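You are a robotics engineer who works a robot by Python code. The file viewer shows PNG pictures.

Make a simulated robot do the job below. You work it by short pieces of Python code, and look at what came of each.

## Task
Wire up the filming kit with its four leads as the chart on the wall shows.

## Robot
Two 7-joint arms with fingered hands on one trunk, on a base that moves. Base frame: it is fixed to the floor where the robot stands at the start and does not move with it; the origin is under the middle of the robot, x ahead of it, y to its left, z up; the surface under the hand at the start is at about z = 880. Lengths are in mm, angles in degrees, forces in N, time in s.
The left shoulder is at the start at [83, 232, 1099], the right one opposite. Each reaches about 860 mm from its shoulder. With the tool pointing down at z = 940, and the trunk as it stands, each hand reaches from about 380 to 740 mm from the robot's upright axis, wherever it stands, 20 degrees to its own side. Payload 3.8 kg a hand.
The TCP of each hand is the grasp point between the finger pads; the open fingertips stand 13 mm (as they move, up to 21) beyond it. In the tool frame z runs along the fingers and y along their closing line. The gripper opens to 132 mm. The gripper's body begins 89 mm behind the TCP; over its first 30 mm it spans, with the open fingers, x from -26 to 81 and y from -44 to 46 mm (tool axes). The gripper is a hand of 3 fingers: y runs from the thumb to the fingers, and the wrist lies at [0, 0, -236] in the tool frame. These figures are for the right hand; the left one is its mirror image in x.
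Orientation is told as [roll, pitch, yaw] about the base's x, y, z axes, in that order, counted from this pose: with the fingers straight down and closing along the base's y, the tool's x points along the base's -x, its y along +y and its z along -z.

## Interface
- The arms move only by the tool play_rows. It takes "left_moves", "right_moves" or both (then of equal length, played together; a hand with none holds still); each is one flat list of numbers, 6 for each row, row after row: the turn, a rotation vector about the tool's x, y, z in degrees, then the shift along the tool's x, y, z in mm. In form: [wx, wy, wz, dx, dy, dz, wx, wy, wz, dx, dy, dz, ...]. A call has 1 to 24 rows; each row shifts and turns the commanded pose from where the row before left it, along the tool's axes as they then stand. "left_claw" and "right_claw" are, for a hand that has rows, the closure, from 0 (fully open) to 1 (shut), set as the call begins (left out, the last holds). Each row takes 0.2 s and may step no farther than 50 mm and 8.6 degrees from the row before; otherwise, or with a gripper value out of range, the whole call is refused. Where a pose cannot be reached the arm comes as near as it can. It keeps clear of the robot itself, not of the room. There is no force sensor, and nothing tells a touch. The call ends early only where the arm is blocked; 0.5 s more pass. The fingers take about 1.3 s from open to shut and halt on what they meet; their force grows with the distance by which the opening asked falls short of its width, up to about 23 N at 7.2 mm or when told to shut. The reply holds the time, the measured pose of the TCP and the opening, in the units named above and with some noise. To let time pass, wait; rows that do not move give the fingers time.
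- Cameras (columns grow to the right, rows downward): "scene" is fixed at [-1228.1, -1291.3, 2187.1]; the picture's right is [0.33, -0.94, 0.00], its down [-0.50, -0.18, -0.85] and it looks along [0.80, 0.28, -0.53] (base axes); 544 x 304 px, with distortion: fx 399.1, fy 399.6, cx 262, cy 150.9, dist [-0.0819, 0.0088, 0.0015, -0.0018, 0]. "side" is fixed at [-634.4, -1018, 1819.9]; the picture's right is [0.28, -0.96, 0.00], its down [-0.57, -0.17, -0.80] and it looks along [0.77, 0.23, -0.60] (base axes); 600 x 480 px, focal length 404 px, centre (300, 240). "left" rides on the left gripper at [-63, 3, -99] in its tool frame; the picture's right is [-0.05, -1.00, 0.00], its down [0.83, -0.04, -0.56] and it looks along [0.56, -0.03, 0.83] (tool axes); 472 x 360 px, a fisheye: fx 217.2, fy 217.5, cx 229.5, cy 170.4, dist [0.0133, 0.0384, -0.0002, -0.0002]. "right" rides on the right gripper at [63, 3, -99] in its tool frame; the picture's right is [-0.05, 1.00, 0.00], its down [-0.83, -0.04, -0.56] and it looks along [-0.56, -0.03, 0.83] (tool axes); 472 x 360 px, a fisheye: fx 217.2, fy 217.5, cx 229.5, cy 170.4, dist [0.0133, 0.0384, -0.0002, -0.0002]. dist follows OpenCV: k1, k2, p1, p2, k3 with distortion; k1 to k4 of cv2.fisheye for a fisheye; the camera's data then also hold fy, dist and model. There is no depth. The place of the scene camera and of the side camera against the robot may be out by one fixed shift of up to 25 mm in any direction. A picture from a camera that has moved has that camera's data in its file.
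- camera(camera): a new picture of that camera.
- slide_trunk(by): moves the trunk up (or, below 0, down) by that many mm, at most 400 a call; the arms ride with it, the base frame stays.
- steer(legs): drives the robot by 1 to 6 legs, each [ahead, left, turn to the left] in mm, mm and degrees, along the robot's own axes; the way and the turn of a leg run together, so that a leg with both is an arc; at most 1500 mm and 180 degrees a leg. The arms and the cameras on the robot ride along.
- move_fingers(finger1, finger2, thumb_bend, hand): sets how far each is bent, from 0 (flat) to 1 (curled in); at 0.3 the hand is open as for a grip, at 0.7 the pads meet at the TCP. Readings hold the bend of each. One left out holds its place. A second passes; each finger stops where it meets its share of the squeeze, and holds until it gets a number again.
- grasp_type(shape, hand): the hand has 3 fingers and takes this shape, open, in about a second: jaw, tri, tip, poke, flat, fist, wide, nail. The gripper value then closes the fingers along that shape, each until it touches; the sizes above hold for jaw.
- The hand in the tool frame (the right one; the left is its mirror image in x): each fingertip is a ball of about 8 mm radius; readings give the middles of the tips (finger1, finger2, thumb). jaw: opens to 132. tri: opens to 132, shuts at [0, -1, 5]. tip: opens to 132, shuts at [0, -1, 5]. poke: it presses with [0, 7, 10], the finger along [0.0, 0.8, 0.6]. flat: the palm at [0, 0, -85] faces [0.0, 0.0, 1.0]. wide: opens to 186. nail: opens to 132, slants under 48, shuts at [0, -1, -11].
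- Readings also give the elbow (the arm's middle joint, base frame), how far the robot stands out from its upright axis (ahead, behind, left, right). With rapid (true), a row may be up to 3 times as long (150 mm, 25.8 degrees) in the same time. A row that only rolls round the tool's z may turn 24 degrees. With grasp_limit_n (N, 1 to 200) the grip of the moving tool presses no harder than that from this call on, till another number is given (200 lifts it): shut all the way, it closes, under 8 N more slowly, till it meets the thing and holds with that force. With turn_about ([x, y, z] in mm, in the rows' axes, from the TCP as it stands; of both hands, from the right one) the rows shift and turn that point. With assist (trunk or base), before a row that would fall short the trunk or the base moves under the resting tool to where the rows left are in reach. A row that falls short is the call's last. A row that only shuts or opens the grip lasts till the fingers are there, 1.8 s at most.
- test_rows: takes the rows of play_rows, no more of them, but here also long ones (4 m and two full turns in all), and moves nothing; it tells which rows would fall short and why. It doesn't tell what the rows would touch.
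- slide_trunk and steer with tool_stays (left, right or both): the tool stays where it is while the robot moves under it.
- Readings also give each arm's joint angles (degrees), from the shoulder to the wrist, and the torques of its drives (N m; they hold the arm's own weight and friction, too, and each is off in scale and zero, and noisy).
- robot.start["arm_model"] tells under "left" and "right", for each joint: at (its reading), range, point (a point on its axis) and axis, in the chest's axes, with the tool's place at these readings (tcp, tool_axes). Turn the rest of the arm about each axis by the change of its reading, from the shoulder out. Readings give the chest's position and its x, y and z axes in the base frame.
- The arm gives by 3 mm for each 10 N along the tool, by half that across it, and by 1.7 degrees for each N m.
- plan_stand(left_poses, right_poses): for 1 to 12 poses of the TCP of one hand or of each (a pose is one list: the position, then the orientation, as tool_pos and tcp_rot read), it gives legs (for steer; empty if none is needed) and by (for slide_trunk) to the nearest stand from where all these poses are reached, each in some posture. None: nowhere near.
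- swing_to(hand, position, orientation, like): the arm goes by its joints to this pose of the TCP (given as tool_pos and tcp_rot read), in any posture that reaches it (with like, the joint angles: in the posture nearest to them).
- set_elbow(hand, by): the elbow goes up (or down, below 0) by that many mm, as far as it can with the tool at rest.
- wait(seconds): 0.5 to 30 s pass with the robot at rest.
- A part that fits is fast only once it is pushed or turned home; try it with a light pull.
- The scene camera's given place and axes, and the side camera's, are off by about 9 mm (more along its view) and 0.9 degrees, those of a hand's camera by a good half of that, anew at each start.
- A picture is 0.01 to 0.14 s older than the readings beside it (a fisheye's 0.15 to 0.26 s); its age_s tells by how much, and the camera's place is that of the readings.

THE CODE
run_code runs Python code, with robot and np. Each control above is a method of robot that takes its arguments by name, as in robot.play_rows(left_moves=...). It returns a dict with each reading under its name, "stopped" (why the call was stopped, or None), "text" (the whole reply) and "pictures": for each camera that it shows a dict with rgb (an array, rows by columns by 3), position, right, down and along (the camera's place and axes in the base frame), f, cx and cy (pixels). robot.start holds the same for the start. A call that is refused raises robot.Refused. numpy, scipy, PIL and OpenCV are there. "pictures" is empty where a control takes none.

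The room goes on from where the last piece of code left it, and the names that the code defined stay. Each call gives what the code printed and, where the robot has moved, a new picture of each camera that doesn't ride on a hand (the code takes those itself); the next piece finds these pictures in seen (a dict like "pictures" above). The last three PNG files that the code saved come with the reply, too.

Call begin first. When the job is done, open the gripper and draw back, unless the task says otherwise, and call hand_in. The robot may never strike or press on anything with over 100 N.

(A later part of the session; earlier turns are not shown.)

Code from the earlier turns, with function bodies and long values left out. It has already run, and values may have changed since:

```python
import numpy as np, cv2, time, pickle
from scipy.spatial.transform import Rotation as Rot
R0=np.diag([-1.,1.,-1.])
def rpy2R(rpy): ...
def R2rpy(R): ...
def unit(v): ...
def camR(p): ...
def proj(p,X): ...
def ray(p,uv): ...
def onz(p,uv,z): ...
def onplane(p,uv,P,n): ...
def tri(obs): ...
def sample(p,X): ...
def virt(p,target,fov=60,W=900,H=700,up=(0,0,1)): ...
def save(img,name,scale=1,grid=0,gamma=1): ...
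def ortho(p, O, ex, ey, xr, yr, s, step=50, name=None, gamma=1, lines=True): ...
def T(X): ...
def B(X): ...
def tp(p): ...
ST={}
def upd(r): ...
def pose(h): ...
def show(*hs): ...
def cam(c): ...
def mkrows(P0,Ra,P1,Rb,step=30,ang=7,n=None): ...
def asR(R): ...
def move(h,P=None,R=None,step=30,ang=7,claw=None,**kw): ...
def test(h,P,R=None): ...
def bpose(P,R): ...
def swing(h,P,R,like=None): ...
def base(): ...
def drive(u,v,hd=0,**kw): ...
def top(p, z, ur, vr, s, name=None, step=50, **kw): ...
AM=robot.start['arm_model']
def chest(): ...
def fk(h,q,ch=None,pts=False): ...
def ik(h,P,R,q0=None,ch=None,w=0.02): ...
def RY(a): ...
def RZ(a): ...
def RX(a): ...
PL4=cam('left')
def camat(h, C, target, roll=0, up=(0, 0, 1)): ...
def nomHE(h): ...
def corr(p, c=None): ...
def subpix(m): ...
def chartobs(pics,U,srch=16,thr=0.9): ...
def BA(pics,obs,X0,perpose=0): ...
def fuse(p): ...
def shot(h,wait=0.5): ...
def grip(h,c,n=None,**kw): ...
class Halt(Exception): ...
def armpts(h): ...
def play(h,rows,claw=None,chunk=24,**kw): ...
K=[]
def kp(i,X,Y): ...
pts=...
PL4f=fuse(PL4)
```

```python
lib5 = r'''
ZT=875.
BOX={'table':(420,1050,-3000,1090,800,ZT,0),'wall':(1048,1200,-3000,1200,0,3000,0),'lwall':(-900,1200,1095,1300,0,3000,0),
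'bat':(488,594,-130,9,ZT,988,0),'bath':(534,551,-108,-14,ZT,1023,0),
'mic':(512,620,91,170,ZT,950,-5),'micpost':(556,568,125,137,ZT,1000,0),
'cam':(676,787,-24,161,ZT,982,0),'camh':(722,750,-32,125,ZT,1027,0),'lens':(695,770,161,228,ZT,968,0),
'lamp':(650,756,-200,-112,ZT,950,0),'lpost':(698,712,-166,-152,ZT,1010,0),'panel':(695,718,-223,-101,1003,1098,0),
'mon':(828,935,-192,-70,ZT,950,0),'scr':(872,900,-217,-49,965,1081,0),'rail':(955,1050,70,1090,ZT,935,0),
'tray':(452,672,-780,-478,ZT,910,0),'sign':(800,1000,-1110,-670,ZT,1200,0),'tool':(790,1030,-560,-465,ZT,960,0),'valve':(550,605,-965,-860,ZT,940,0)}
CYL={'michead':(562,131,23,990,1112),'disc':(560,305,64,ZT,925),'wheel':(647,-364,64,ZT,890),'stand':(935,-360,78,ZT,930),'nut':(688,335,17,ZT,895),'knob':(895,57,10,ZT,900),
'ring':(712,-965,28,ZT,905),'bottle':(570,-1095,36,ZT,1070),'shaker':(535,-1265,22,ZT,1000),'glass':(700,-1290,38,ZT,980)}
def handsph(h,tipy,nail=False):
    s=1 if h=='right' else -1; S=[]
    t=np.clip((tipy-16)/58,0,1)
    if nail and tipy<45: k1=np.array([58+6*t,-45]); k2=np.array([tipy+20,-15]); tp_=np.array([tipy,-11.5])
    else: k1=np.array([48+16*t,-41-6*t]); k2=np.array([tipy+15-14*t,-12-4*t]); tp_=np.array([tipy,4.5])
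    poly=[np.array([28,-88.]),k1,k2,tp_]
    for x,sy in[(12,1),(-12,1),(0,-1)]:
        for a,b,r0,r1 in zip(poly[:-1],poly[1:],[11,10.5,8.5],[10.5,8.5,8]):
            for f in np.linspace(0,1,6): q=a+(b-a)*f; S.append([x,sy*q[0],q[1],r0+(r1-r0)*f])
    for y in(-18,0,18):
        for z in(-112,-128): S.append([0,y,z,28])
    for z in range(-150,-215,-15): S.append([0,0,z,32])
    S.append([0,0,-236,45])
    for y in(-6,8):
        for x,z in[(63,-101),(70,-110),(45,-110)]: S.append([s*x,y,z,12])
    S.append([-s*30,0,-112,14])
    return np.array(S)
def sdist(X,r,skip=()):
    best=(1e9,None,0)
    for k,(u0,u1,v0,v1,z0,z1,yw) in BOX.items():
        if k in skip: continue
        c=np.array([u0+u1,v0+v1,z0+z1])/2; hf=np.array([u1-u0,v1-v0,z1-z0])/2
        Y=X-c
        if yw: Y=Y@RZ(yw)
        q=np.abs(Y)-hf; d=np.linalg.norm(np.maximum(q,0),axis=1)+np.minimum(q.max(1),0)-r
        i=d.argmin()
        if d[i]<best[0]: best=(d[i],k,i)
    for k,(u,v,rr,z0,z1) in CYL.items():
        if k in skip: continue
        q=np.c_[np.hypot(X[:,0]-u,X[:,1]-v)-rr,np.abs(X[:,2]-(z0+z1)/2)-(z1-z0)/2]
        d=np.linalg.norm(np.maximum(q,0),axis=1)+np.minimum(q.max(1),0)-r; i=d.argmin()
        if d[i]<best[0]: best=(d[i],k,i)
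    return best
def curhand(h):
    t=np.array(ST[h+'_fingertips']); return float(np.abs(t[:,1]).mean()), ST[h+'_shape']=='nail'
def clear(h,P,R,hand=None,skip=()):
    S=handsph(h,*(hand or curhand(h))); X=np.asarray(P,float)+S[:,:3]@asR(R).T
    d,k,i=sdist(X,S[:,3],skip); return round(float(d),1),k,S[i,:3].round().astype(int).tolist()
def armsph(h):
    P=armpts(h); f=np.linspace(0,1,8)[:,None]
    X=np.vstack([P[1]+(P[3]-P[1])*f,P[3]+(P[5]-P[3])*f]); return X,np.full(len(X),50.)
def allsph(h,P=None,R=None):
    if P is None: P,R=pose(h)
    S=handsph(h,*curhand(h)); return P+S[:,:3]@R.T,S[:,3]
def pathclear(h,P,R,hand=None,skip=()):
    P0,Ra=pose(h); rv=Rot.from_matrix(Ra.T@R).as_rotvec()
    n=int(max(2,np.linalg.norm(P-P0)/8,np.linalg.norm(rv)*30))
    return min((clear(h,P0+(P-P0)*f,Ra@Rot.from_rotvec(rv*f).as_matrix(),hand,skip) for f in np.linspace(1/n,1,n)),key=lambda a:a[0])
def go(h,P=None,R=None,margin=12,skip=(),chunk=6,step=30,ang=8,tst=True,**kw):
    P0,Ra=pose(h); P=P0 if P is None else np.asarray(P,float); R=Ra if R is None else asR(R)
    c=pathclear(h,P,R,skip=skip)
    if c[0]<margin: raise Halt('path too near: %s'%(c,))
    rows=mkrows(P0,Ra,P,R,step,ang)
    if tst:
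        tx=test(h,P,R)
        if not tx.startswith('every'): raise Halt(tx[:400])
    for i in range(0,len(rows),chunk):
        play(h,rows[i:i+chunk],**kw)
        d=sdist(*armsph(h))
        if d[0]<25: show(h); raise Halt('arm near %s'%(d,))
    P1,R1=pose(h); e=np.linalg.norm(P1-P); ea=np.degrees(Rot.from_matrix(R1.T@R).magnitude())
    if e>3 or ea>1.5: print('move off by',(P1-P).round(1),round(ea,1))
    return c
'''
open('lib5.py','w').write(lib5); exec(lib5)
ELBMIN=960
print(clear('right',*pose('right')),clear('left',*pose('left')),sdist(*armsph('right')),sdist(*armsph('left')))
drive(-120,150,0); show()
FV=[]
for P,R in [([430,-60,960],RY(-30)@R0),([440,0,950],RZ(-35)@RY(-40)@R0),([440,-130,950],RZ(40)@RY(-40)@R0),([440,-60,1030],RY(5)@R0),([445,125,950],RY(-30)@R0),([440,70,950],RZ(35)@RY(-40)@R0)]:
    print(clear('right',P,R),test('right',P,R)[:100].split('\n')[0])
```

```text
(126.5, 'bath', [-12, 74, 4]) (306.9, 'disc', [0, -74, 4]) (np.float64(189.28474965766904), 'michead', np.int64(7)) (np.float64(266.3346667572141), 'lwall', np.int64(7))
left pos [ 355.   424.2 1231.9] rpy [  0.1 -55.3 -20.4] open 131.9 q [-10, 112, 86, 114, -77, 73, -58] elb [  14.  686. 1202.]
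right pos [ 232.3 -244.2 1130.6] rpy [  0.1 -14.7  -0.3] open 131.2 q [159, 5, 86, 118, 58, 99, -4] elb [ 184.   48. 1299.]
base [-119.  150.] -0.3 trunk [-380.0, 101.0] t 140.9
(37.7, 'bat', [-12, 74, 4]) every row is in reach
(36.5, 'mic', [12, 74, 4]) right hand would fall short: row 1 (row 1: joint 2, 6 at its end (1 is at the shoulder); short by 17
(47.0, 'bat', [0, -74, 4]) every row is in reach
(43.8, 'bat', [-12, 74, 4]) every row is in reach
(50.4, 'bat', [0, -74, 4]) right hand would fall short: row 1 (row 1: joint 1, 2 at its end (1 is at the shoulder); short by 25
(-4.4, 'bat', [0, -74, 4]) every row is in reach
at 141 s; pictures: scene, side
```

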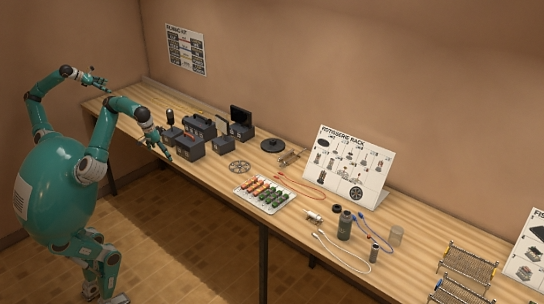

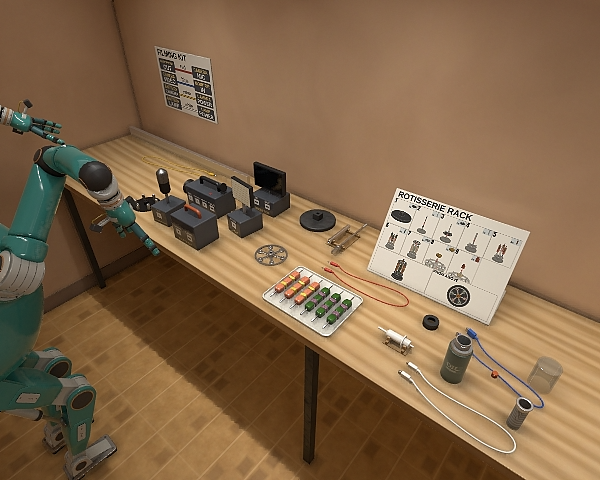

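```python
def tryview(h,P,R,L,**kw):
    try:
        c=go(h,P,R,**kw); p=shot(h); L.append(p); print(p['id'],c,p['position'].round(),np.round(ST[h+'_joint angles']).astype(int).tolist(),T(ST[h+'_elbow']).round()); return p
    except Halt as e:
        if ST.get('stopped') or 'arm near' in str(e) or 'elbow' in str(e): raise
        print('skip',str(e)[:120])
for P,R in [([400,-60,1040],RY(-15)@R0),([440,-60,945],RY(-35)@R0),([440,-130,945],RZ(45)@RY(-45)@R0),([445,-60,1000],RY(5)@R0),([430,-20,950],RZ(-20)@RY(-40)@R0),([425,60,955],RZ(20)@RY(-40)@R0)]:
    tryview('right',P,R,FV,margin=18)
save(np.vstack([np.hstack([p['rgb'][::-1,::-1] for p in (FV*6)[i:i+3]]) for i in (0,3)]),'a.png',1.4,gamma=0.8)
ortho(FV[1],[488,0,0],[0,-1,0],[0,0,1],(-20,140),(865,1000),7,10,'b.png',lines=False,gamma=0.7)
```

```text
14 (82.9, 'bat', [-12, 74, 4]) [ 314.  -59. 1112.] [146, -24, 97, 109, 85, 100, 34] [ 169.  165. 1164.]
15 (28.0, 'bat', [-12, 74, 4]) [337. -57. 987.] [160, -24, 135, 124, 110, 62, 18] [ 134.  176. 1202.]
16 (26.6, 'bat', [0, -74, 4]) [ 358. -205.  966.] [142, 6, 124, 113, 110, 99, -40] [ 253.   29. 1207.]
17 (24.5, 'bat', [-12, 74, 4]) [ 390.  -59. 1097.] [144, -9, 111, 79, 73, 102, 50] [ 220.  103. 1184.]
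skip right hand would fall short: row 1 (row 1: joint 1, 2 at its end (1 is at the shoulder); short by 19.0 mm and 14.0 degre
skip right hand would fall short: row 1 (row 1: joint 1, 2 at its end (1 is at the shoulder); short by 35.0 mm and 13.0 degre
at 151 s; pictures: scene, side, a.png, b.png
```

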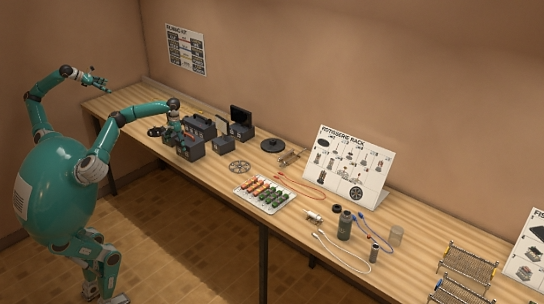

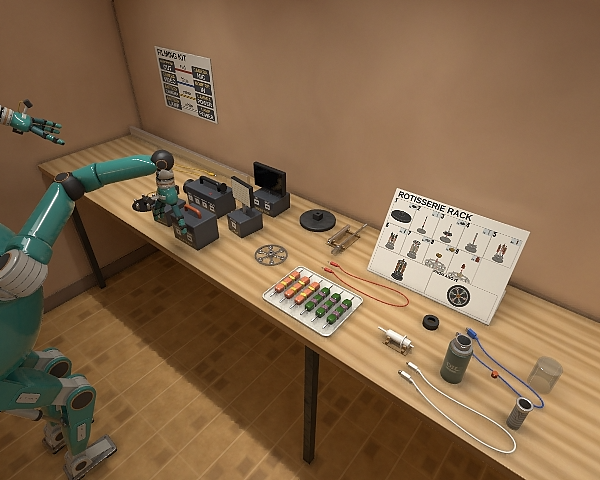

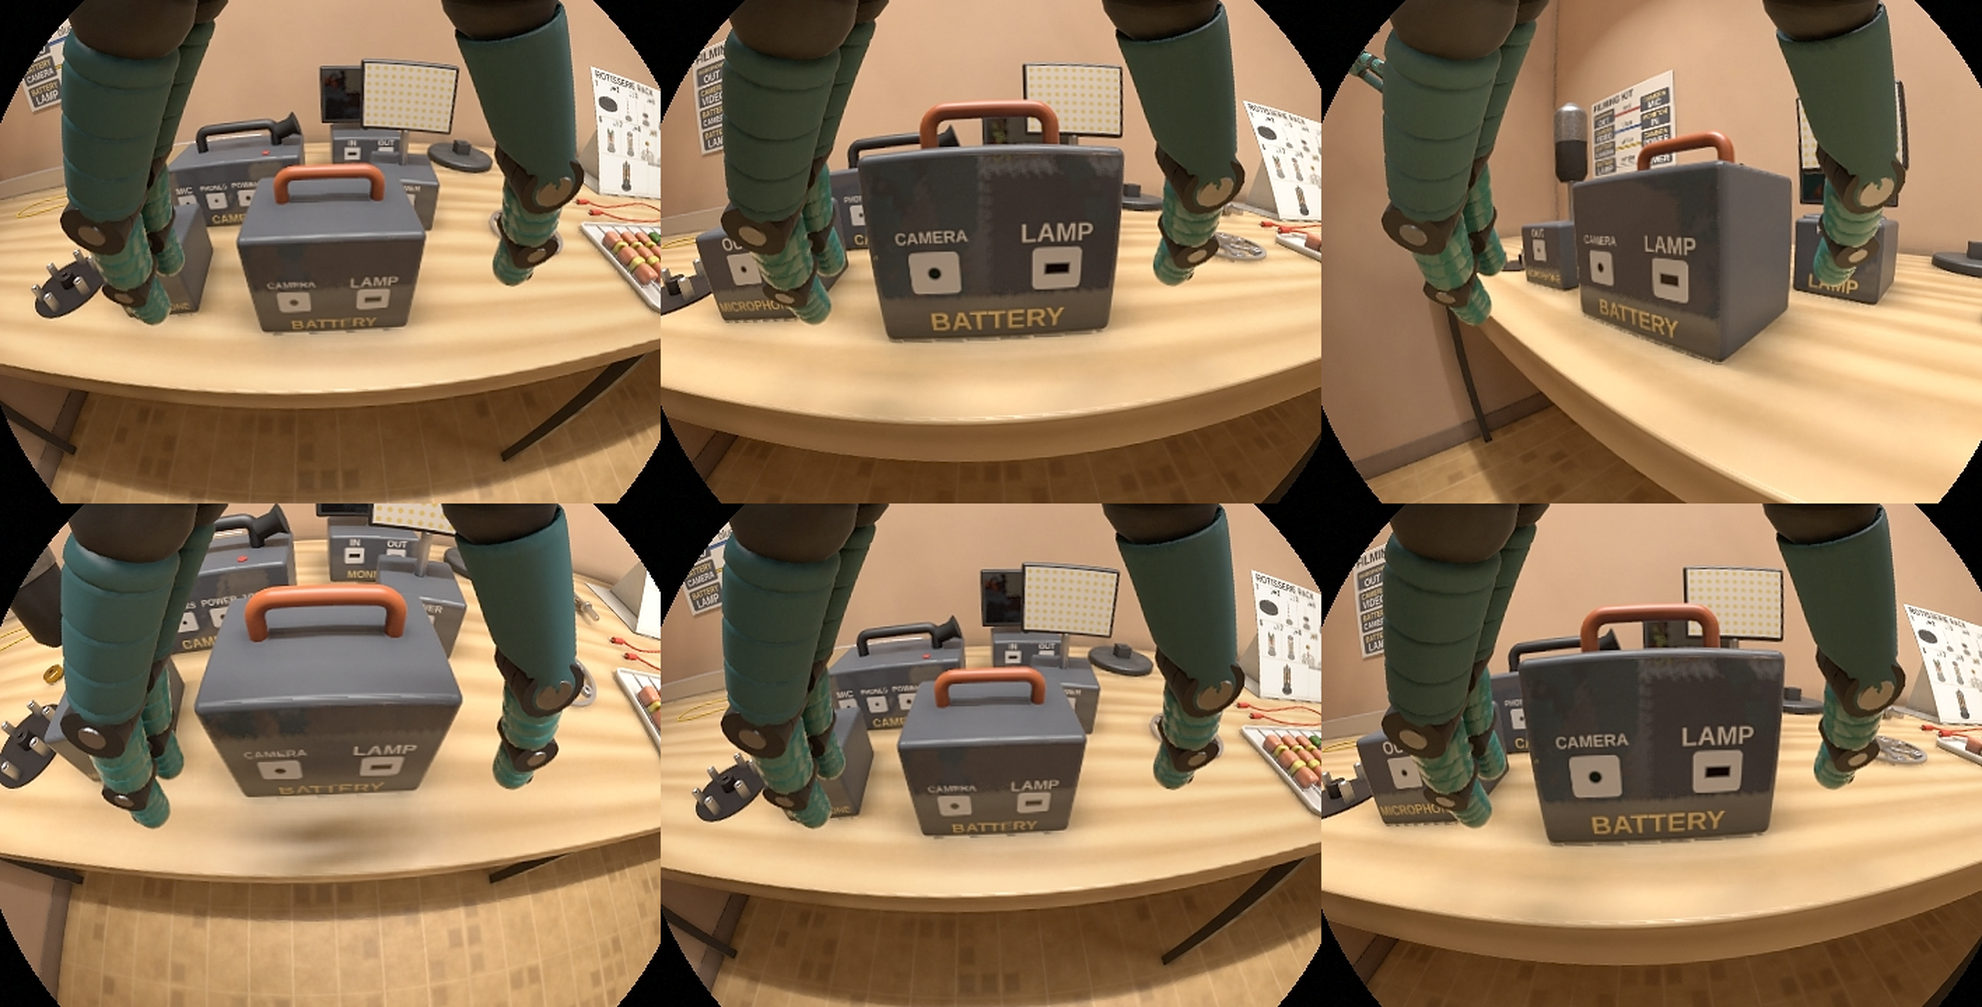

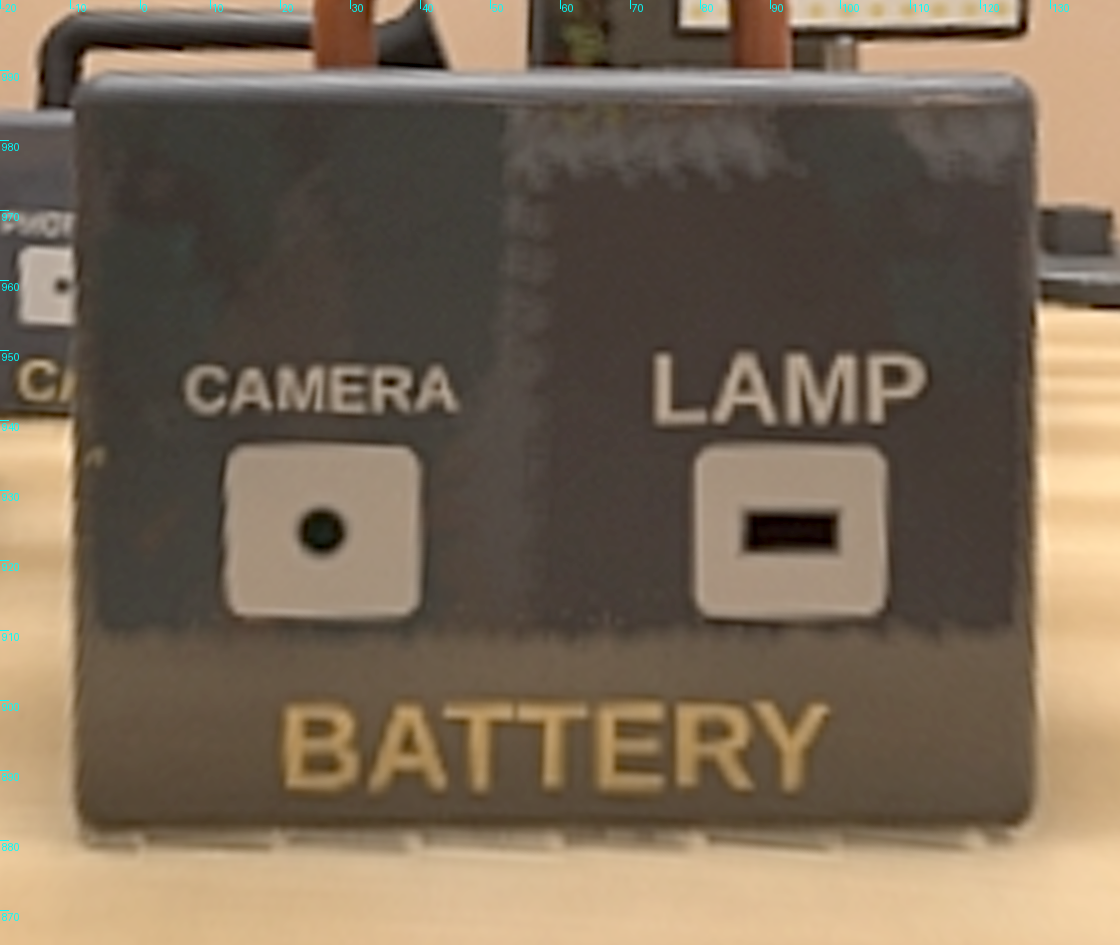

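```python
ZT=880.; exec(lib5.replace('ZT=875.','ZT=880.'))
tryview('right',[430,-200,1000],RZ(50)@RY(-15)@R0,FV)
go('right',[330,-330,1080],RY(-15)@R0)
drive(-170,60,0); show()
for P,R in [([380,150,1080],RY(-70)@R0),([440,125,1000],RY(-75)@R0),([440,20,990],RZ(-30)@RY(-70)@R0)]:
    print(ik('left',P,R,[140,60,-60,100,-100,80,-20]), test('left',P,R)[:80])
```

```text
18 (27.3, 'bat', [-12, 74, 4]) [ 375. -261. 1074.] [148, 10, 116, 91, 77, 91, -26] [ 242.   14. 1240.]
move off by [ 0.4 -3.  -1.5] 0.3
left pos [ 302.3  338.6 1232.4] rpy [  0.1 -55.3 -20.1] open 131.9 q [-10, 112, 86, 114, -77, 73, -58] elb [ -39.  597. 1201.]
right pos [ 282.1 -418.1 1078.3] rpy [  0.1 -15.1   0.4] open 131.2 q [151, 20, 98, 99, 71, 92, 3] elb [ 182. -123. 1279.]
base [-170.   60.] 0.3 trunk [-380.0, 102.0] t 158.2
(array([ 139.32276877,   61.77971029,  -92.30256346,  135.71719748,
       -138.3090305 ,   91.3729837 ,   18.98656199]), 0.0012146805422560234, 8.28280252455582) left hand would fall short: row 1 (row 1: joint 2 at its end (1 is at the should
(array([ 133.31842707,   50.40922402, -106.52782608,  124.42301934,
       -156.67405495,   87.7100073 ,   29.50606787]), 0.014717796015185294, 7.325945045526481) left hand would fall short: row 1 (row 1: joint 2 at its end (1 is at the should
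(array([  99.61756615,   49.61134794,  -65.51359193,  118.0041371 ,
       -159.28776793,   63.14404904,  -16.19047089]), 0.0015881034915314987, 4.7122320702081595) left hand would fall short: row 1 (row 1: joint 2 at its end (1 is at the should
at 158 s; pictures: scene, side
```

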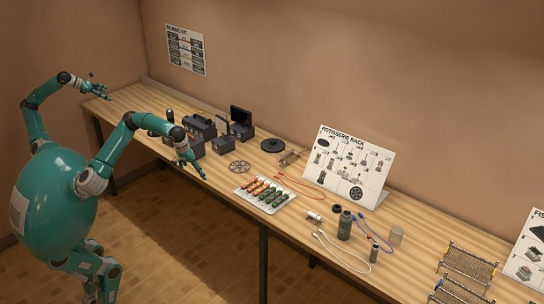

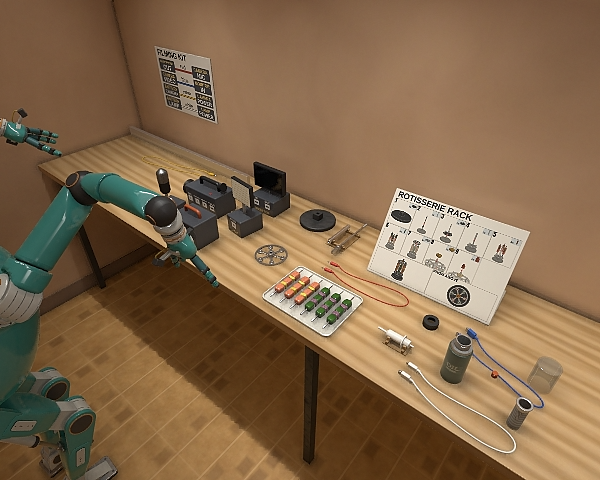

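```python
rng=np.random.default_rng(0)
def ikall(h,P,R,n=25,ch=None,zmin=0):
    rg=np.array(AM[h]['range']); out=[]
    for i in range(n):
        q,e,m=ik(h,np.asarray(P,float),R,rng.uniform(rg[:,0]*0.7+rg.mean(1)*0.3,rg[:,1]*0.7+rg.mean(1)*0.3),ch)
        if e<1:
            el=fk(h,q,ch,True)[2][3]
            if el[2]>zmin and all(np.abs(q-o[1]).max()>15 for o in out): out.append((round(m),q.round(),el.round()))
    return sorted(out,key=lambda a:-a[0])
for P,R in [([340,250,1150],RY(-70)@R0),([440,125,1000],RY(-75)@R0),([440,20,990],RZ(-30)@RY(-70)@R0)]:
    for o in ikall('left',P,R)[:5]: print(o)
    print()
```

```text
(8, array([ -13.,  131.,   73.,  136., -122.,   74.,    4.]), array([  26.,  533., 1258.]))
(7, array([   6.,  135.,   52.,  137., -120.,   67.,    9.]), array([1.00e+00, 5.19e+02, 1.29e+03]))
(3, array([  12.,  138.,   45.,  137.,   60.,  -63., -169.]), array([ -11.,  510., 1304.]))
(1, array([  99.,   70.,  -28.,  143., -131.,  108.,  -16.]), array([ 153.,  522., 1112.]))
(1, array([ 100.,   70.,  -28.,  143.,   49., -108.,  164.]), array([ 152.,  523., 1113.]))

(21, array([ 61.,   3., -18., 123., -26., -87., 114.]), array([102., 256., 816.]))
(19, array([ 72.,  26., -35., 123., -12., -96., 141.]), array([168., 360., 882.]))
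(14, array([ 83.,  39., -48., 124.,  -2., -98., 158.]), array([197., 402., 951.]))
(13, array([ 124.,   52.,  -96.,  125.,   20.,  -91., -159.]), array([ 216.,  406., 1163.]))
(12, array([ 59.,  -4., -14., 122., 152.,  84., -73.]), array([ 84., 226., 810.]))

(28, array([ 67.,  11., -19., 116.,  10., -79., 108.]), array([139., 291., 843.]))
(27, array([ 76.,  30., -35., 117.,  17., -74., 131.]), array([182., 372., 906.]))
(25, array([ 86.,  41., -48., 118.,  20., -69., 147.]), array([203., 410., 973.]))
(24, array([ 142.,   48., -118.,  118.,   13.,  -50., -148.]), array([ 197.,  371., 1241.]))
(4, array([ 108.,   52.,  -76.,  118., -160.,   60.,   -7.]), array([ 216.,  428., 1092.]))
at 158 s; pictures: none, as the robot has not moved
```

```python
def A(h,yaw=0,tilt=0,roll=0):
    # camera behind; forward direction = yaw; tilt: hand leans back; roll: hand top leans to the left (+v at yaw 0)
    return RZ(yaw)@RX(-roll)@RY(-tilt)@(R0 if h=='right' else RZ(180)@R0)
for P,R in [([300,300,1150],A('left',0,10)),([450,125,930],A('left',0,10)),([440,0,950],A('left',-30,30)),([440,300,930],A('left',90,0)),([440,300,930],A('left',-90,0))]:
    for o in ikall('left',P,R,zmin=1050)[:5]: print(o)
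    print()
for P,R in [([450,-150,930],A('right',0,10)),([450,-300,930],A('right',0,10)),([450,-300,930],A('right',90,0)),([450,-300,930],A('right',-90,0))]:
    for o in ikall('right',P,R,zmin=1050)[:5]: print(o)
    print()
```

```text
(11, array([150.,  80., -84., 100., -64., 104., 144.]), array([  88.,  515., 1265.]))
(10, array([ 148.,   80.,  -81.,  100.,  116., -105.,  -36.]), array([  91.,  515., 1260.]))
(8, array([161., -14.,  99., 100.,  66., 107.,  34.]), array([ 100.,   81., 1256.]))
(6, array([-12., 141.,  72.,  89., 123., -98., -45.]), array([  49.,  490., 1285.]))
(5, array([ -8., 142.,  66.,  89., -54.,  96., 134.]), array([  43.,  486., 1293.]))

(31, array([124.,  44., -84.,  76.,  95., -84., -31.]), array([ 228.,  363., 1162.]))
(24, array([131.,  44., -95.,  76., -77.,  77., 148.]), array([ 222.,  357., 1190.]))
(23, array([117.,  43., -71.,  76., -94.,  91., 149.]), array([ 234.,  365., 1126.]))
(12, array([ 107.,   37.,  -52.,   76.,   72., -103.,  -33.]), array([ 238.,  353., 1073.]))
(1, array([150., -22., 130.,  76.,  79.,  77.,  70.]), array([ 118.,   54., 1171.]))

(43, array([120.,  39., -74.,  88.,  76., -72., -41.]), array([ 237.,  340., 1136.]))
(33, array([ 119.,   39.,  -73.,   88., -105.,   73.,  139.]), array([ 237.,  340., 1133.]))
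(32, array([110.,  34., -59.,  88.,  66., -83., -45.]), array([ 241.,  332., 1082.]))
(29, array([ 141.,   39., -105.,   88.,  -85.,   50.,  141.]), array([ 210.,  318., 1233.]))

(28, array([124.,  63., -91.,  76., 107., -87.,  38.]), array([ 187.,  460., 1173.]))
(22, array([ 116.,   62.,  -78.,   75.,  -80.,   93., -141.]), array([ 191.,  465., 1145.]))
(20, array([115.,  62., -75.,  75.,  98., -95.,  39.]), array([ 192.,  465., 1138.]))
(16, array([ 136.,   -7.,  113.,   75., -100.,  -92.,  -39.]), array([ 192.,  134., 1153.]))
(16, array([136.,  -7., 113.,  75.,  80.,  92., 141.]), array([ 191.,  134., 1153.]))

(30, array([126.,  63., -95.,  76., -71.,  85.,  37.]), array([ 186.,  457., 1180.]))
(24, array([ 119.,   63.,  -82.,   75.,  102.,  -91., -141.]), array([ 190.,  463., 1155.]))
(22, array([ 143.,   58., -125.,   75.,  -52.,   72.,   30.]), array([ 178.,  424., 1240.]))
(17, array([137.,  -6., 115.,  75.,  79.,  91., -39.]), array([ 191.,  135., 1157.]))
(15, array([132.,  -8., 105.,  75., -94., -97., 140.]), array([ 195.,  133., 1130.]))

(30, array([116.,  65., -78.,  86., -87.,  85., 137.]), array([ 185., -347., 1149.]))
(29, array([114.,  65., -75.,  86.,  92., -86., -43.]), array([ 186., -348., 1141.]))
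(20, array([105.,  62., -58.,  86.,  84., -95., -43.]), array([ 192., -346., 1101.]))
(19, array([103.,  61., -56.,  86., -97.,  96., 137.]), array([ 193., -345., 1096.]))
(10, array([139., -13., 113.,  86.,  87.,  84.,  47.]), array([ 170.,   30., 1150.]))

(35, array([116.,  80., -85.,  81.,  99., -80., -63.]), array([ 130., -406., 1160.]))
(32, array([112.,  80., -78.,  81., -84.,  83., 117.]), array([ 131., -409., 1148.]))
(19, array([123.,   3.,  95.,  81.,  99.,  96.,  34.]), array([ 228.,  -69., 1104.]))
(18, array([ 92.,  73., -45.,  80., -98.,  97., 117.]), array([ 141., -408., 1085.]))
(14, array([  88.,   71.,  -37.,   80.,   77., -101.,  -64.]), array([ 145., -403., 1067.]))

(27, array([122.,  72., -94.,  67., -73.,  88.,  19.]), array([ 160., -373., 1169.]))
(24, array([131.,  11., 111.,  67.,  78.,  91., -48.]), array([ 230.,  -98., 1153.]))
(18, array([126.,   9., 102.,  67., -94., -97., 131.]), array([ 234.,  -97., 1129.]))
(14, array([104.,  69., -60.,  66., -90., 101.,  21.]), array([ 167., -379., 1111.]))
(13, array([ 115.,   72.,  -82.,   67.,  101.,  -92., -159.]), array([ 162., -377., 1150.]))

(27, array([122.,  72., -93.,  67., 107., -88.,  19.]), array([ 160., -373., 1168.]))
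(23, array([130.,  10., 110.,  67.,  79.,  92., 132.]), array([ 231.,  -97., 1151.]))
(18, array([108.,  71., -68.,  67.,  94., -97.,  21.]), array([ 165., -379., 1126.]))
(17, array([125.,   9., 100.,  67., -93., -98., -49.]), array([ 234.,  -97., 1125.]))
(13, array([ 103.,   69.,  -58.,   66.,  -91.,  102., -159.]), array([ 167., -379., 1108.]))
at 158 s; pictures: none, as the robot has not moved
```

```python
drive(-230,60,0)
QL=[124,55,-84,90,100,-88,-35]; QR=[116,65,-78,90,95,-86,-45]
for h,P,Q in [('right',[260,-300,1090],QR),('left',[260,330,1090],QL)]:
    R=A(h,0,20); q,e,m=ik(h,np.array(P,float),R,Q); print(q.round(),e,m)
    try:
        swing(h,P,R,q)
    except robot.Refused as ex: print('refused',ex)
    show(h)
```

```text
[127. 101. -69. 108. 103. -95. -52.] 0.0004246713362883532 19.856270430897283
refused it found no way there; nothing moved
right pos [ 220.6 -420.6 1078.2] rpy [  0.1 -15.2   0.2] open 131.2 q [151, 20, 98, 99, 71, 92, 3] elb [ 123. -127. 1274.]
base [-224.   64.] 0.1 trunk [-380.0, 102.0] t 159.5
[135.  90. -74. 113. 104. -95. -35.] 0.0003777795984835133 20.352081802167106
left pos [ 260.4  330.9 1089.9] rpy [  0.2  20.1 179.9] open 131.9 q [132, 90, -70, 114, 103, -96, -34] elb [  12.  559. 1208.]
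base [-225.   64.] 0.1 trunk [-380.0, 102.0] t 165.1
at 165 s; pictures: scene, side
```

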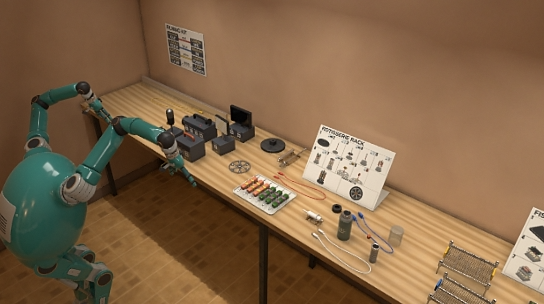

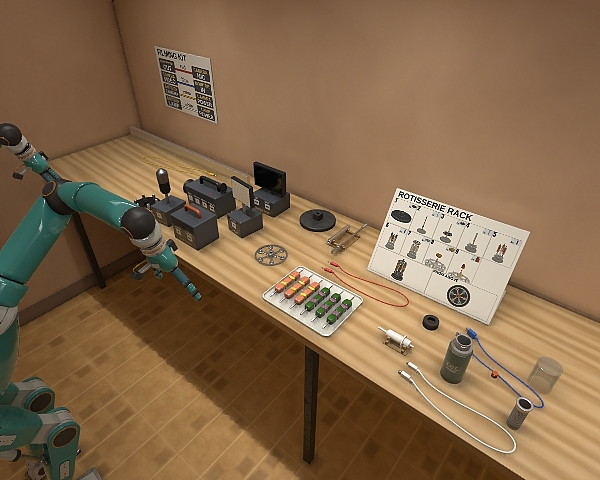

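```python
q0=np.array(ST['right_joint angles']); 
for q1 in [np.array([127,90,-69,100,100,-90,-52.])]:
  for qm in [None,np.array([110,70,10,80,90,0,-20.]),np.array([100,60,10,90,90,0,-20.])]:
    path=[q0+(q1-q0)*f for f in np.linspace(0,1,9)] if qm is None else [q0+(qm-q0)*f for f in np.linspace(0,1,5)]+[qm+(q1-qm)*f for f in np.linspace(0.25,1,4)]
    for q in path:
        X,R,P=fk('right',q,pts=True); print(q.round(),X.round(),P[3].round(),clear('right',X,R)[:2])
    print()
```

```text
[151.  20.  98.  99.  71.  92.   3.] [ 222. -420. 1078.] [ 123. -126. 1278.] (262.6, 'table')
[148.  28.  77.  99.  75.  69.  -4.] [ 101. -605. 1196.] [ 125. -175. 1280.] (386.4, 'table')
[145.  37.  56.  99.  78.  46. -11.] [ -84. -654. 1379.] [ 121. -221. 1278.] (627.9, 'table')
[142.  46.  35. 100.  82.  24. -18.] [-222. -530. 1570.] [ 113. -262. 1272.] (729.4, 'table')
[139.  55.  14. 100.  86.   1. -25.] [-212. -297. 1696.] [ 102. -300. 1263.] (735.3, 'bat')
[136.  64.  -6. 100.  89. -22. -31.] [ -46.  -83. 1692.] [  88. -335. 1251.] (689.2, 'bat')
[133.  72. -27. 100.  93. -45. -38.] [ 183.   -2. 1549.] [  70. -369. 1236.] (518.1, 'michead')
[130.  81. -48. 100.  96. -67. -45.] [ 336.  -78. 1319.] [  46. -401. 1219.] (308.3, 'bath')
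[127.  90. -69. 100. 100. -90. -52.] [ 328. -243. 1101.] [  16. -431. 1200.] (188.1, 'bat')

[151.  20.  98.  99.  71.  92.   3.] [ 222. -420. 1078.] [ 123. -126. 1278.] (262.6, 'table')
[141.  32.  76.  94.  76.  69.  -3.] [  98. -636. 1188.] [ 143. -203. 1248.] (381.1, 'table')
[130.  45.  54.  90.  81.  46.  -9.] [ -45. -687. 1406.] [ 141. -275. 1214.] (607.7, 'tray')
[120.  57.  32.  85.  85.  23. -14.] [ -43. -562. 1627.] [ 121. -338. 1182.] (631.1, 'tray')
[110.  70.  10.  80.  90.   0. -20.] [ 154. -394. 1688.] [  86. -391. 1158.] (589.8, 'tray')
[114.  75. -10.  85.  92. -22. -28.] [ 260. -212. 1629.] [  71. -399. 1177.] (567.6, 'bat')
[118.  80. -30.  90.  95. -45. -36.] [ 352. -126. 1466.] [  55. -408. 1190.] (411.9, 'bath')
[123.  85. -49.  95.  98. -68. -44.] [ 382. -149. 1266.] [  36. -418. 1198.] (258.3, 'bath')
[127.  90. -69. 100. 100. -90. -52.] [ 328. -243. 1101.] [  16. -431. 1200.] (188.1, 'bat')

[151.  20.  98.  99.  71.  92.   3.] [ 222. -420. 1078.] [ 123. -126. 1278.] (262.6, 'table')
[138.  30.  76.  97.  76.  69.  -3.] [ 101. -625. 1178.] [ 151. -192. 1233.] (372.4, 'table')
[126.  40.  54.  95.  81.  46.  -9.] [ -20. -661. 1397.] [ 158. -255. 1185.] (577.4, 'tray')
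[113.  50.  32.  92.  85.  23. -14.] [  16. -510. 1606.] [ 147. -312. 1139.] (582.7, 'tray')
[100.  60.  10.  90.  90.   0. -20.] [ 229. -297. 1620.] [ 120. -364. 1100.] (494.7, 'bat')
[107.  68. -10.  92.  92. -22. -28.] [ 296. -122. 1553.] [ 103. -378. 1139.] (485.2, 'bat')
[114.  75. -30.  95.  95. -45. -36.] [ 360.  -61. 1401.] [  79. -394. 1169.] (338.2, 'michead')
[120.  82. -49.  98.  98. -68. -44.] [ 380. -119. 1232.] [  49. -412. 1190.] (222.1, 'bath')
[127.  90. -69. 100. 100. -90. -52.] [ 328. -243. 1101.] [  16. -431. 1200.] (188.1, 'bat')
at 165 s; pictures: none, as the robot has not moved
```

```python
for q in [path[2],path[4],path[6],path[8]]:
    X,R=fk('right',q); swing('right',X,R,q); show('right')
    if ST['stopped']: raise Halt()
go('right',[280,-330,1100],A('right',0,15))
drive(-170,40,0); show()
LV=[]
for P,R in [([400,150,1060],A('left',0,15)),([455,128,945],A('left',0,35)),([455,190,945],A('left',-45,40)),([460,128,1000],A('left',0,-5)),([425,20,950],A('left',-45,45)),([435,-55,945],A('left',0,35))]:
    tryview('left',P,R,LV,margin=18)
save(np.vstack([np.hstack([p['rgb'][::-1,::-1] for p in (LV*6)[i:i+3]]) for i in (0,3)]),'a.png',1.4,gamma=0.8)
```

```text
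right pos [ -19.2 -661.2 1397.9] rpy [-89.3  -1.6 -22.4] open 131.3 q [137, 33, 64, 95, 64, 32, -2] elb [ 148. -206. 1234.]
base [-225.   64.] 0.1 trunk [-380.0, 102.0] t 167.2
Traceback (most recent call last):
  File "code29", line 3, in <module>
    X,R=fk('right',q); swing('right',X,R,q); show('right')
                       ~~~~~^^^^^^^^^^^^^^^
Refused: it found no way there; nothing moved
at 167 s; pictures: scene, side
```

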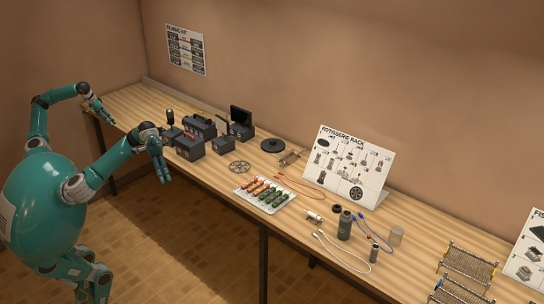

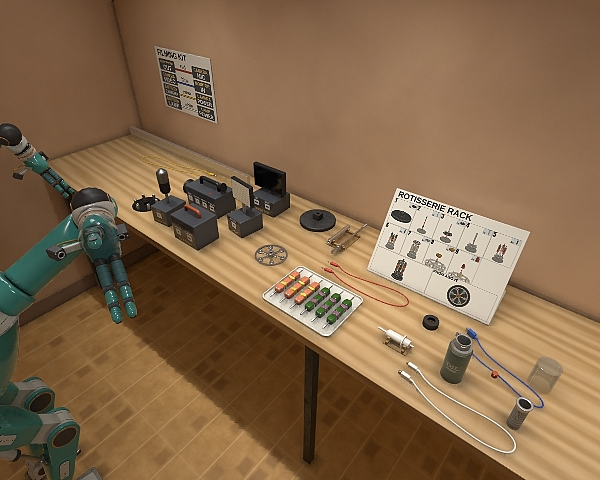

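```python
def swq(h,q):
    X,R=fk(h,np.array(q,float))
    try:
        swing(h,X,R,q); print('ok',np.round(ST[h+'_joint angles']).astype(int).tolist(),pose(h)[0].round())
        if ST['stopped']: raise Halt()
        return True
    except robot.Refused as e:
        print('refused',np.round(q),X.round(),e); return False
for q in [[125,42,40,85,75,20,-10],[115,52,20,80,85,-15,-18],[112,65,-10,85,92,-30,-28],path[6],path[7],path[8]]:
    if not swq('right',q): break
```

```text
ok [126, 42, 40, 85, 74, 20, -10] [  33. -559. 1606.]
ok [115, 53, 19, 80, 85, -14, -17] [ 203. -335. 1681.]
ok [113, 68, -14, 85, 96, -27, -28] [ 322. -130. 1567.]
ok [116, 77, -34, 95, 97, -43, -36] [ 361.  -60. 1399.]
ok [117, 82, -46, 98, 96, -68, -44] [ 380. -121. 1226.]
ok [129, 90, -71, 100, 100, -90, -52] [ 327. -244. 1103.]
at 176 s; pictures: scene, side
```

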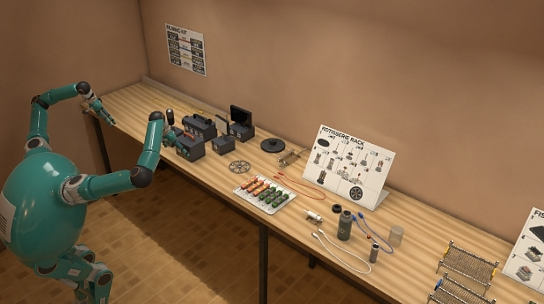

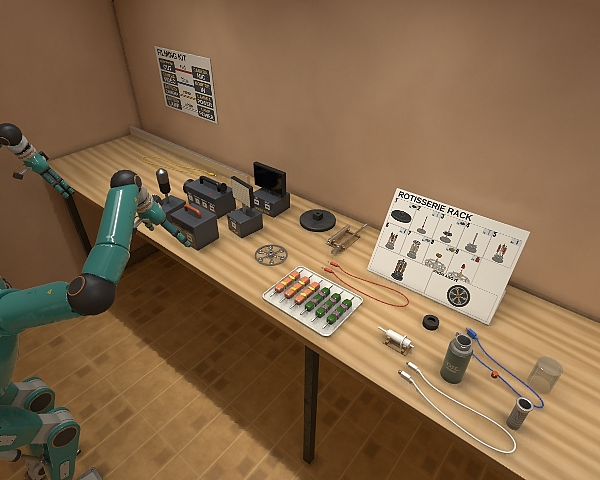

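```python
go('right',[280,-330,1100],A('right',0,15))
drive(-150,30,0); show()
LV=[]
for P,R in [([400,150,1060],A('left',0,15)),([460,128,945],A('left',0,35)),([455,200,945],A('left',-50,40)),([460,128,1000],A('left',0,-5)),([420,90,960],A('left',25,30)),([415,20,950],A('left',-50,45)),([435,-55,945],A('left',0,35))]:
    tryview('left',P,R,LV,margin=18)
save(np.vstack([np.hstack([p['rgb'][::-1,::-1] for p in (LV*8)[i:i+4]]) for i in (0,4)]),'a.png',1,gamma=0.8)
```

```text
left pos [ 338.7  293.5 1091. ] rpy [1.000e-01 1.990e+01 1.797e+02] open 131.9 q [132, 90, -70, 114, 104, -96, -35] elb [  91.  522. 1213.]
right pos [ 357.7 -365.2 1097.8] rpy [  0.2 -15.    0.1] open 131.3 q [127, 97, -70, 96, 103, -101, -60] elb [  56. -484. 1196.]
base [-149.   30.] -0.2 trunk [-379.0, 103.0] t 178.9
move off by [-3.   0.2  1.5] 0.2
19 (114.8, 'bat', [12, 74, 4]) [ 317.  144. 1136.] [133, 62, -74, 96, 99, -96, -25] [ 197.  412. 1218.]
20 (39.2, 'bat', [12, 74, 4]) [359. 123. 987.] [122, 59, -83, 108, 67, -76, -9] [ 219.  409. 1162.]
skip path too near: (11.9, 'disc', [0, -74, 4])
21 (25.4, 'michead', [30, 0, -112]) [ 413.  123. 1098.] [127, 40, -77, 53, 104, -105, -47] [ 250.  301. 1175.]
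22 (23.3, 'bat', [12, 74, 4]) [ 334.   44. 1012.] [132, 46, -87, 100, 80, -91, 17] [ 235.  328. 1197.]
move off by [-1.2 -0.3 -3.3] 0.3
23 (22.4, 'bat', [12, 74, 4]) [340.  98. 972.] [122, 63, -87, 114, 72, -42, -48] [ 208.  429. 1158.]
move off by [-0.5  0.2  3.1] 0.2
24 (32.6, 'bat', [12, 74, 4]) [333. -60. 990.] [131, 30, -87, 89, 71, -80, 2] [ 244.  238. 1181.]
at 194 s; pictures: scene, side, a.png
```

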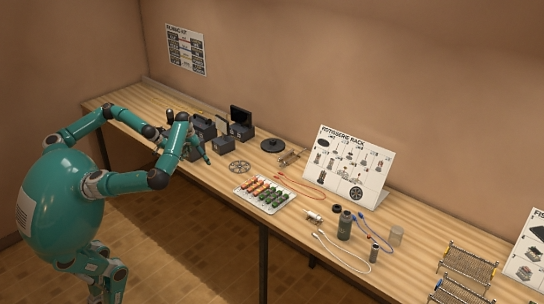

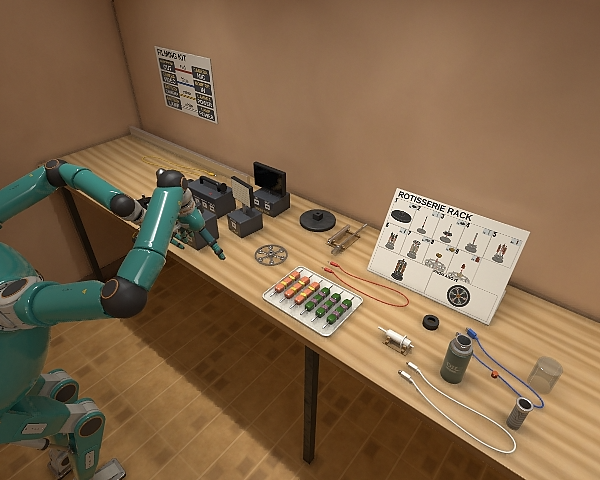

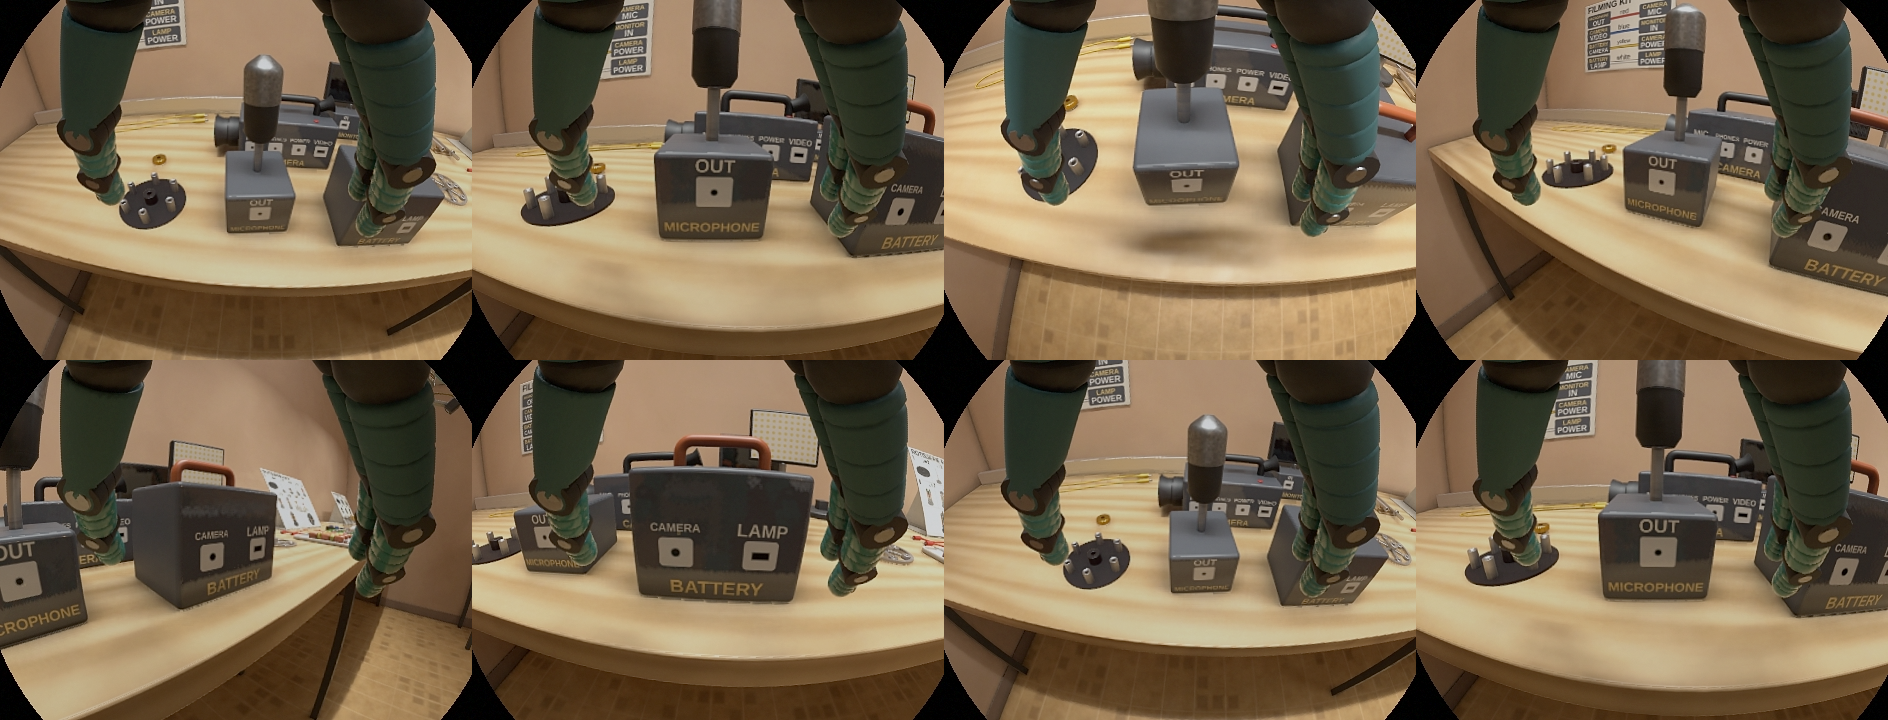

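```python
go('left',[400,20,1060],A('left',0,20)); go('left',[380,250,1170],A('left',0,20))
go('right',[380,-300,1170],A('right',0,20))
drive(20,30,0); show()
RV=[]
grip('left',0.45)
for P,R in [([600,290,1100],A('left',-40,20)),([630,255,1000],A('left',-55,20)),([620,290,1170],A('left',0,20)),([600,30,1170],A('left',0,20)),([610,10,1060],A('left',0,20)),([630,25,1030],A('left',0,5)),([600,10,1170],A('left',0,20)),([540,300,1170],A('left',0,20))]:
    tryview('left',P,R,RV,margin=15)
save(np.vstack([np.hstack([p['rgb'][::-1,::-1] for p in (RV*8)[i:i+4]]) for i in (0,4)]),'a.png',1,gamma=0.8)
```

```text
move off by [ 0.5  1.3 -3.3] 0.4
move off by [-3.   0.5 -0.6] 0.4
left pos [ 545.7  250.3 1169.3] rpy [-1.000e-01  2.000e+01 -1.797e+02] open 131.9 q [141, 74, -70, 93, 103, -105, -37] elb [ 311.  458. 1246.]
right pos [ 547.2 -299.8 1169.8] rpy [  0.  -20.    0.1] open 131.3 q [136, 86, -67, 90, 101, -107, -53] elb [ 271. -446. 1224.]
base [18. 32.] -0.1 trunk [-378.0, 104.0] t 201.1
25 (64.6, 'michead', [12, 43, 4]) [ 531.  343. 1168.] [124, 79, -66, 85, 106, -93, -91] [ 309.  492. 1197.]
26 (56.5, 'lens', [0, -44, 5]) [ 574.  321. 1069.] [117, 74, -70, 85, 107, -83, -106] [ 341.  478. 1157.]
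27 (60.7, 'michead', [12, 52, -14]) [ 532.  285. 1237.] [138, 70, -71, 75, 96, -104, -52] [ 333.  444. 1238.]
28 (43.9, 'michead', [-12, 44, 5]) [ 513.   27. 1238.] [146, 37, -73, 63, 96, -103, -32] [ 378.  260. 1264.]
29 (36.3, 'michead', [0, -56, -44]) [ 524.    3. 1128.] [136, 37, -76, 74, 92, -93, -23] [ 404.  275. 1218.]
move off by [-2.   2.1 -2.1] 0.1
30 (35.9, 'bat', [-12, 44, 5]) [ 563.   22. 1116.] [133, 31, -76, 53, 99, -99, -38] [ 414.  243. 1193.]
31 (40.6, 'bat', [-12, 44, 5]) [ 514.    4. 1238.] [146, 33, -73, 58, 96, -103, -32] [ 374.  239. 1267.]
move off by [-1.7  3.1 -1.8] 0.2
32 (41.8, 'michead', [-12, 44, 5]) [ 452.  297. 1236.] [139, 82, -70, 94, 103, -106, -43] [ 285.  490. 1235.]
at 221 s; pictures: scene, side, a.png
```

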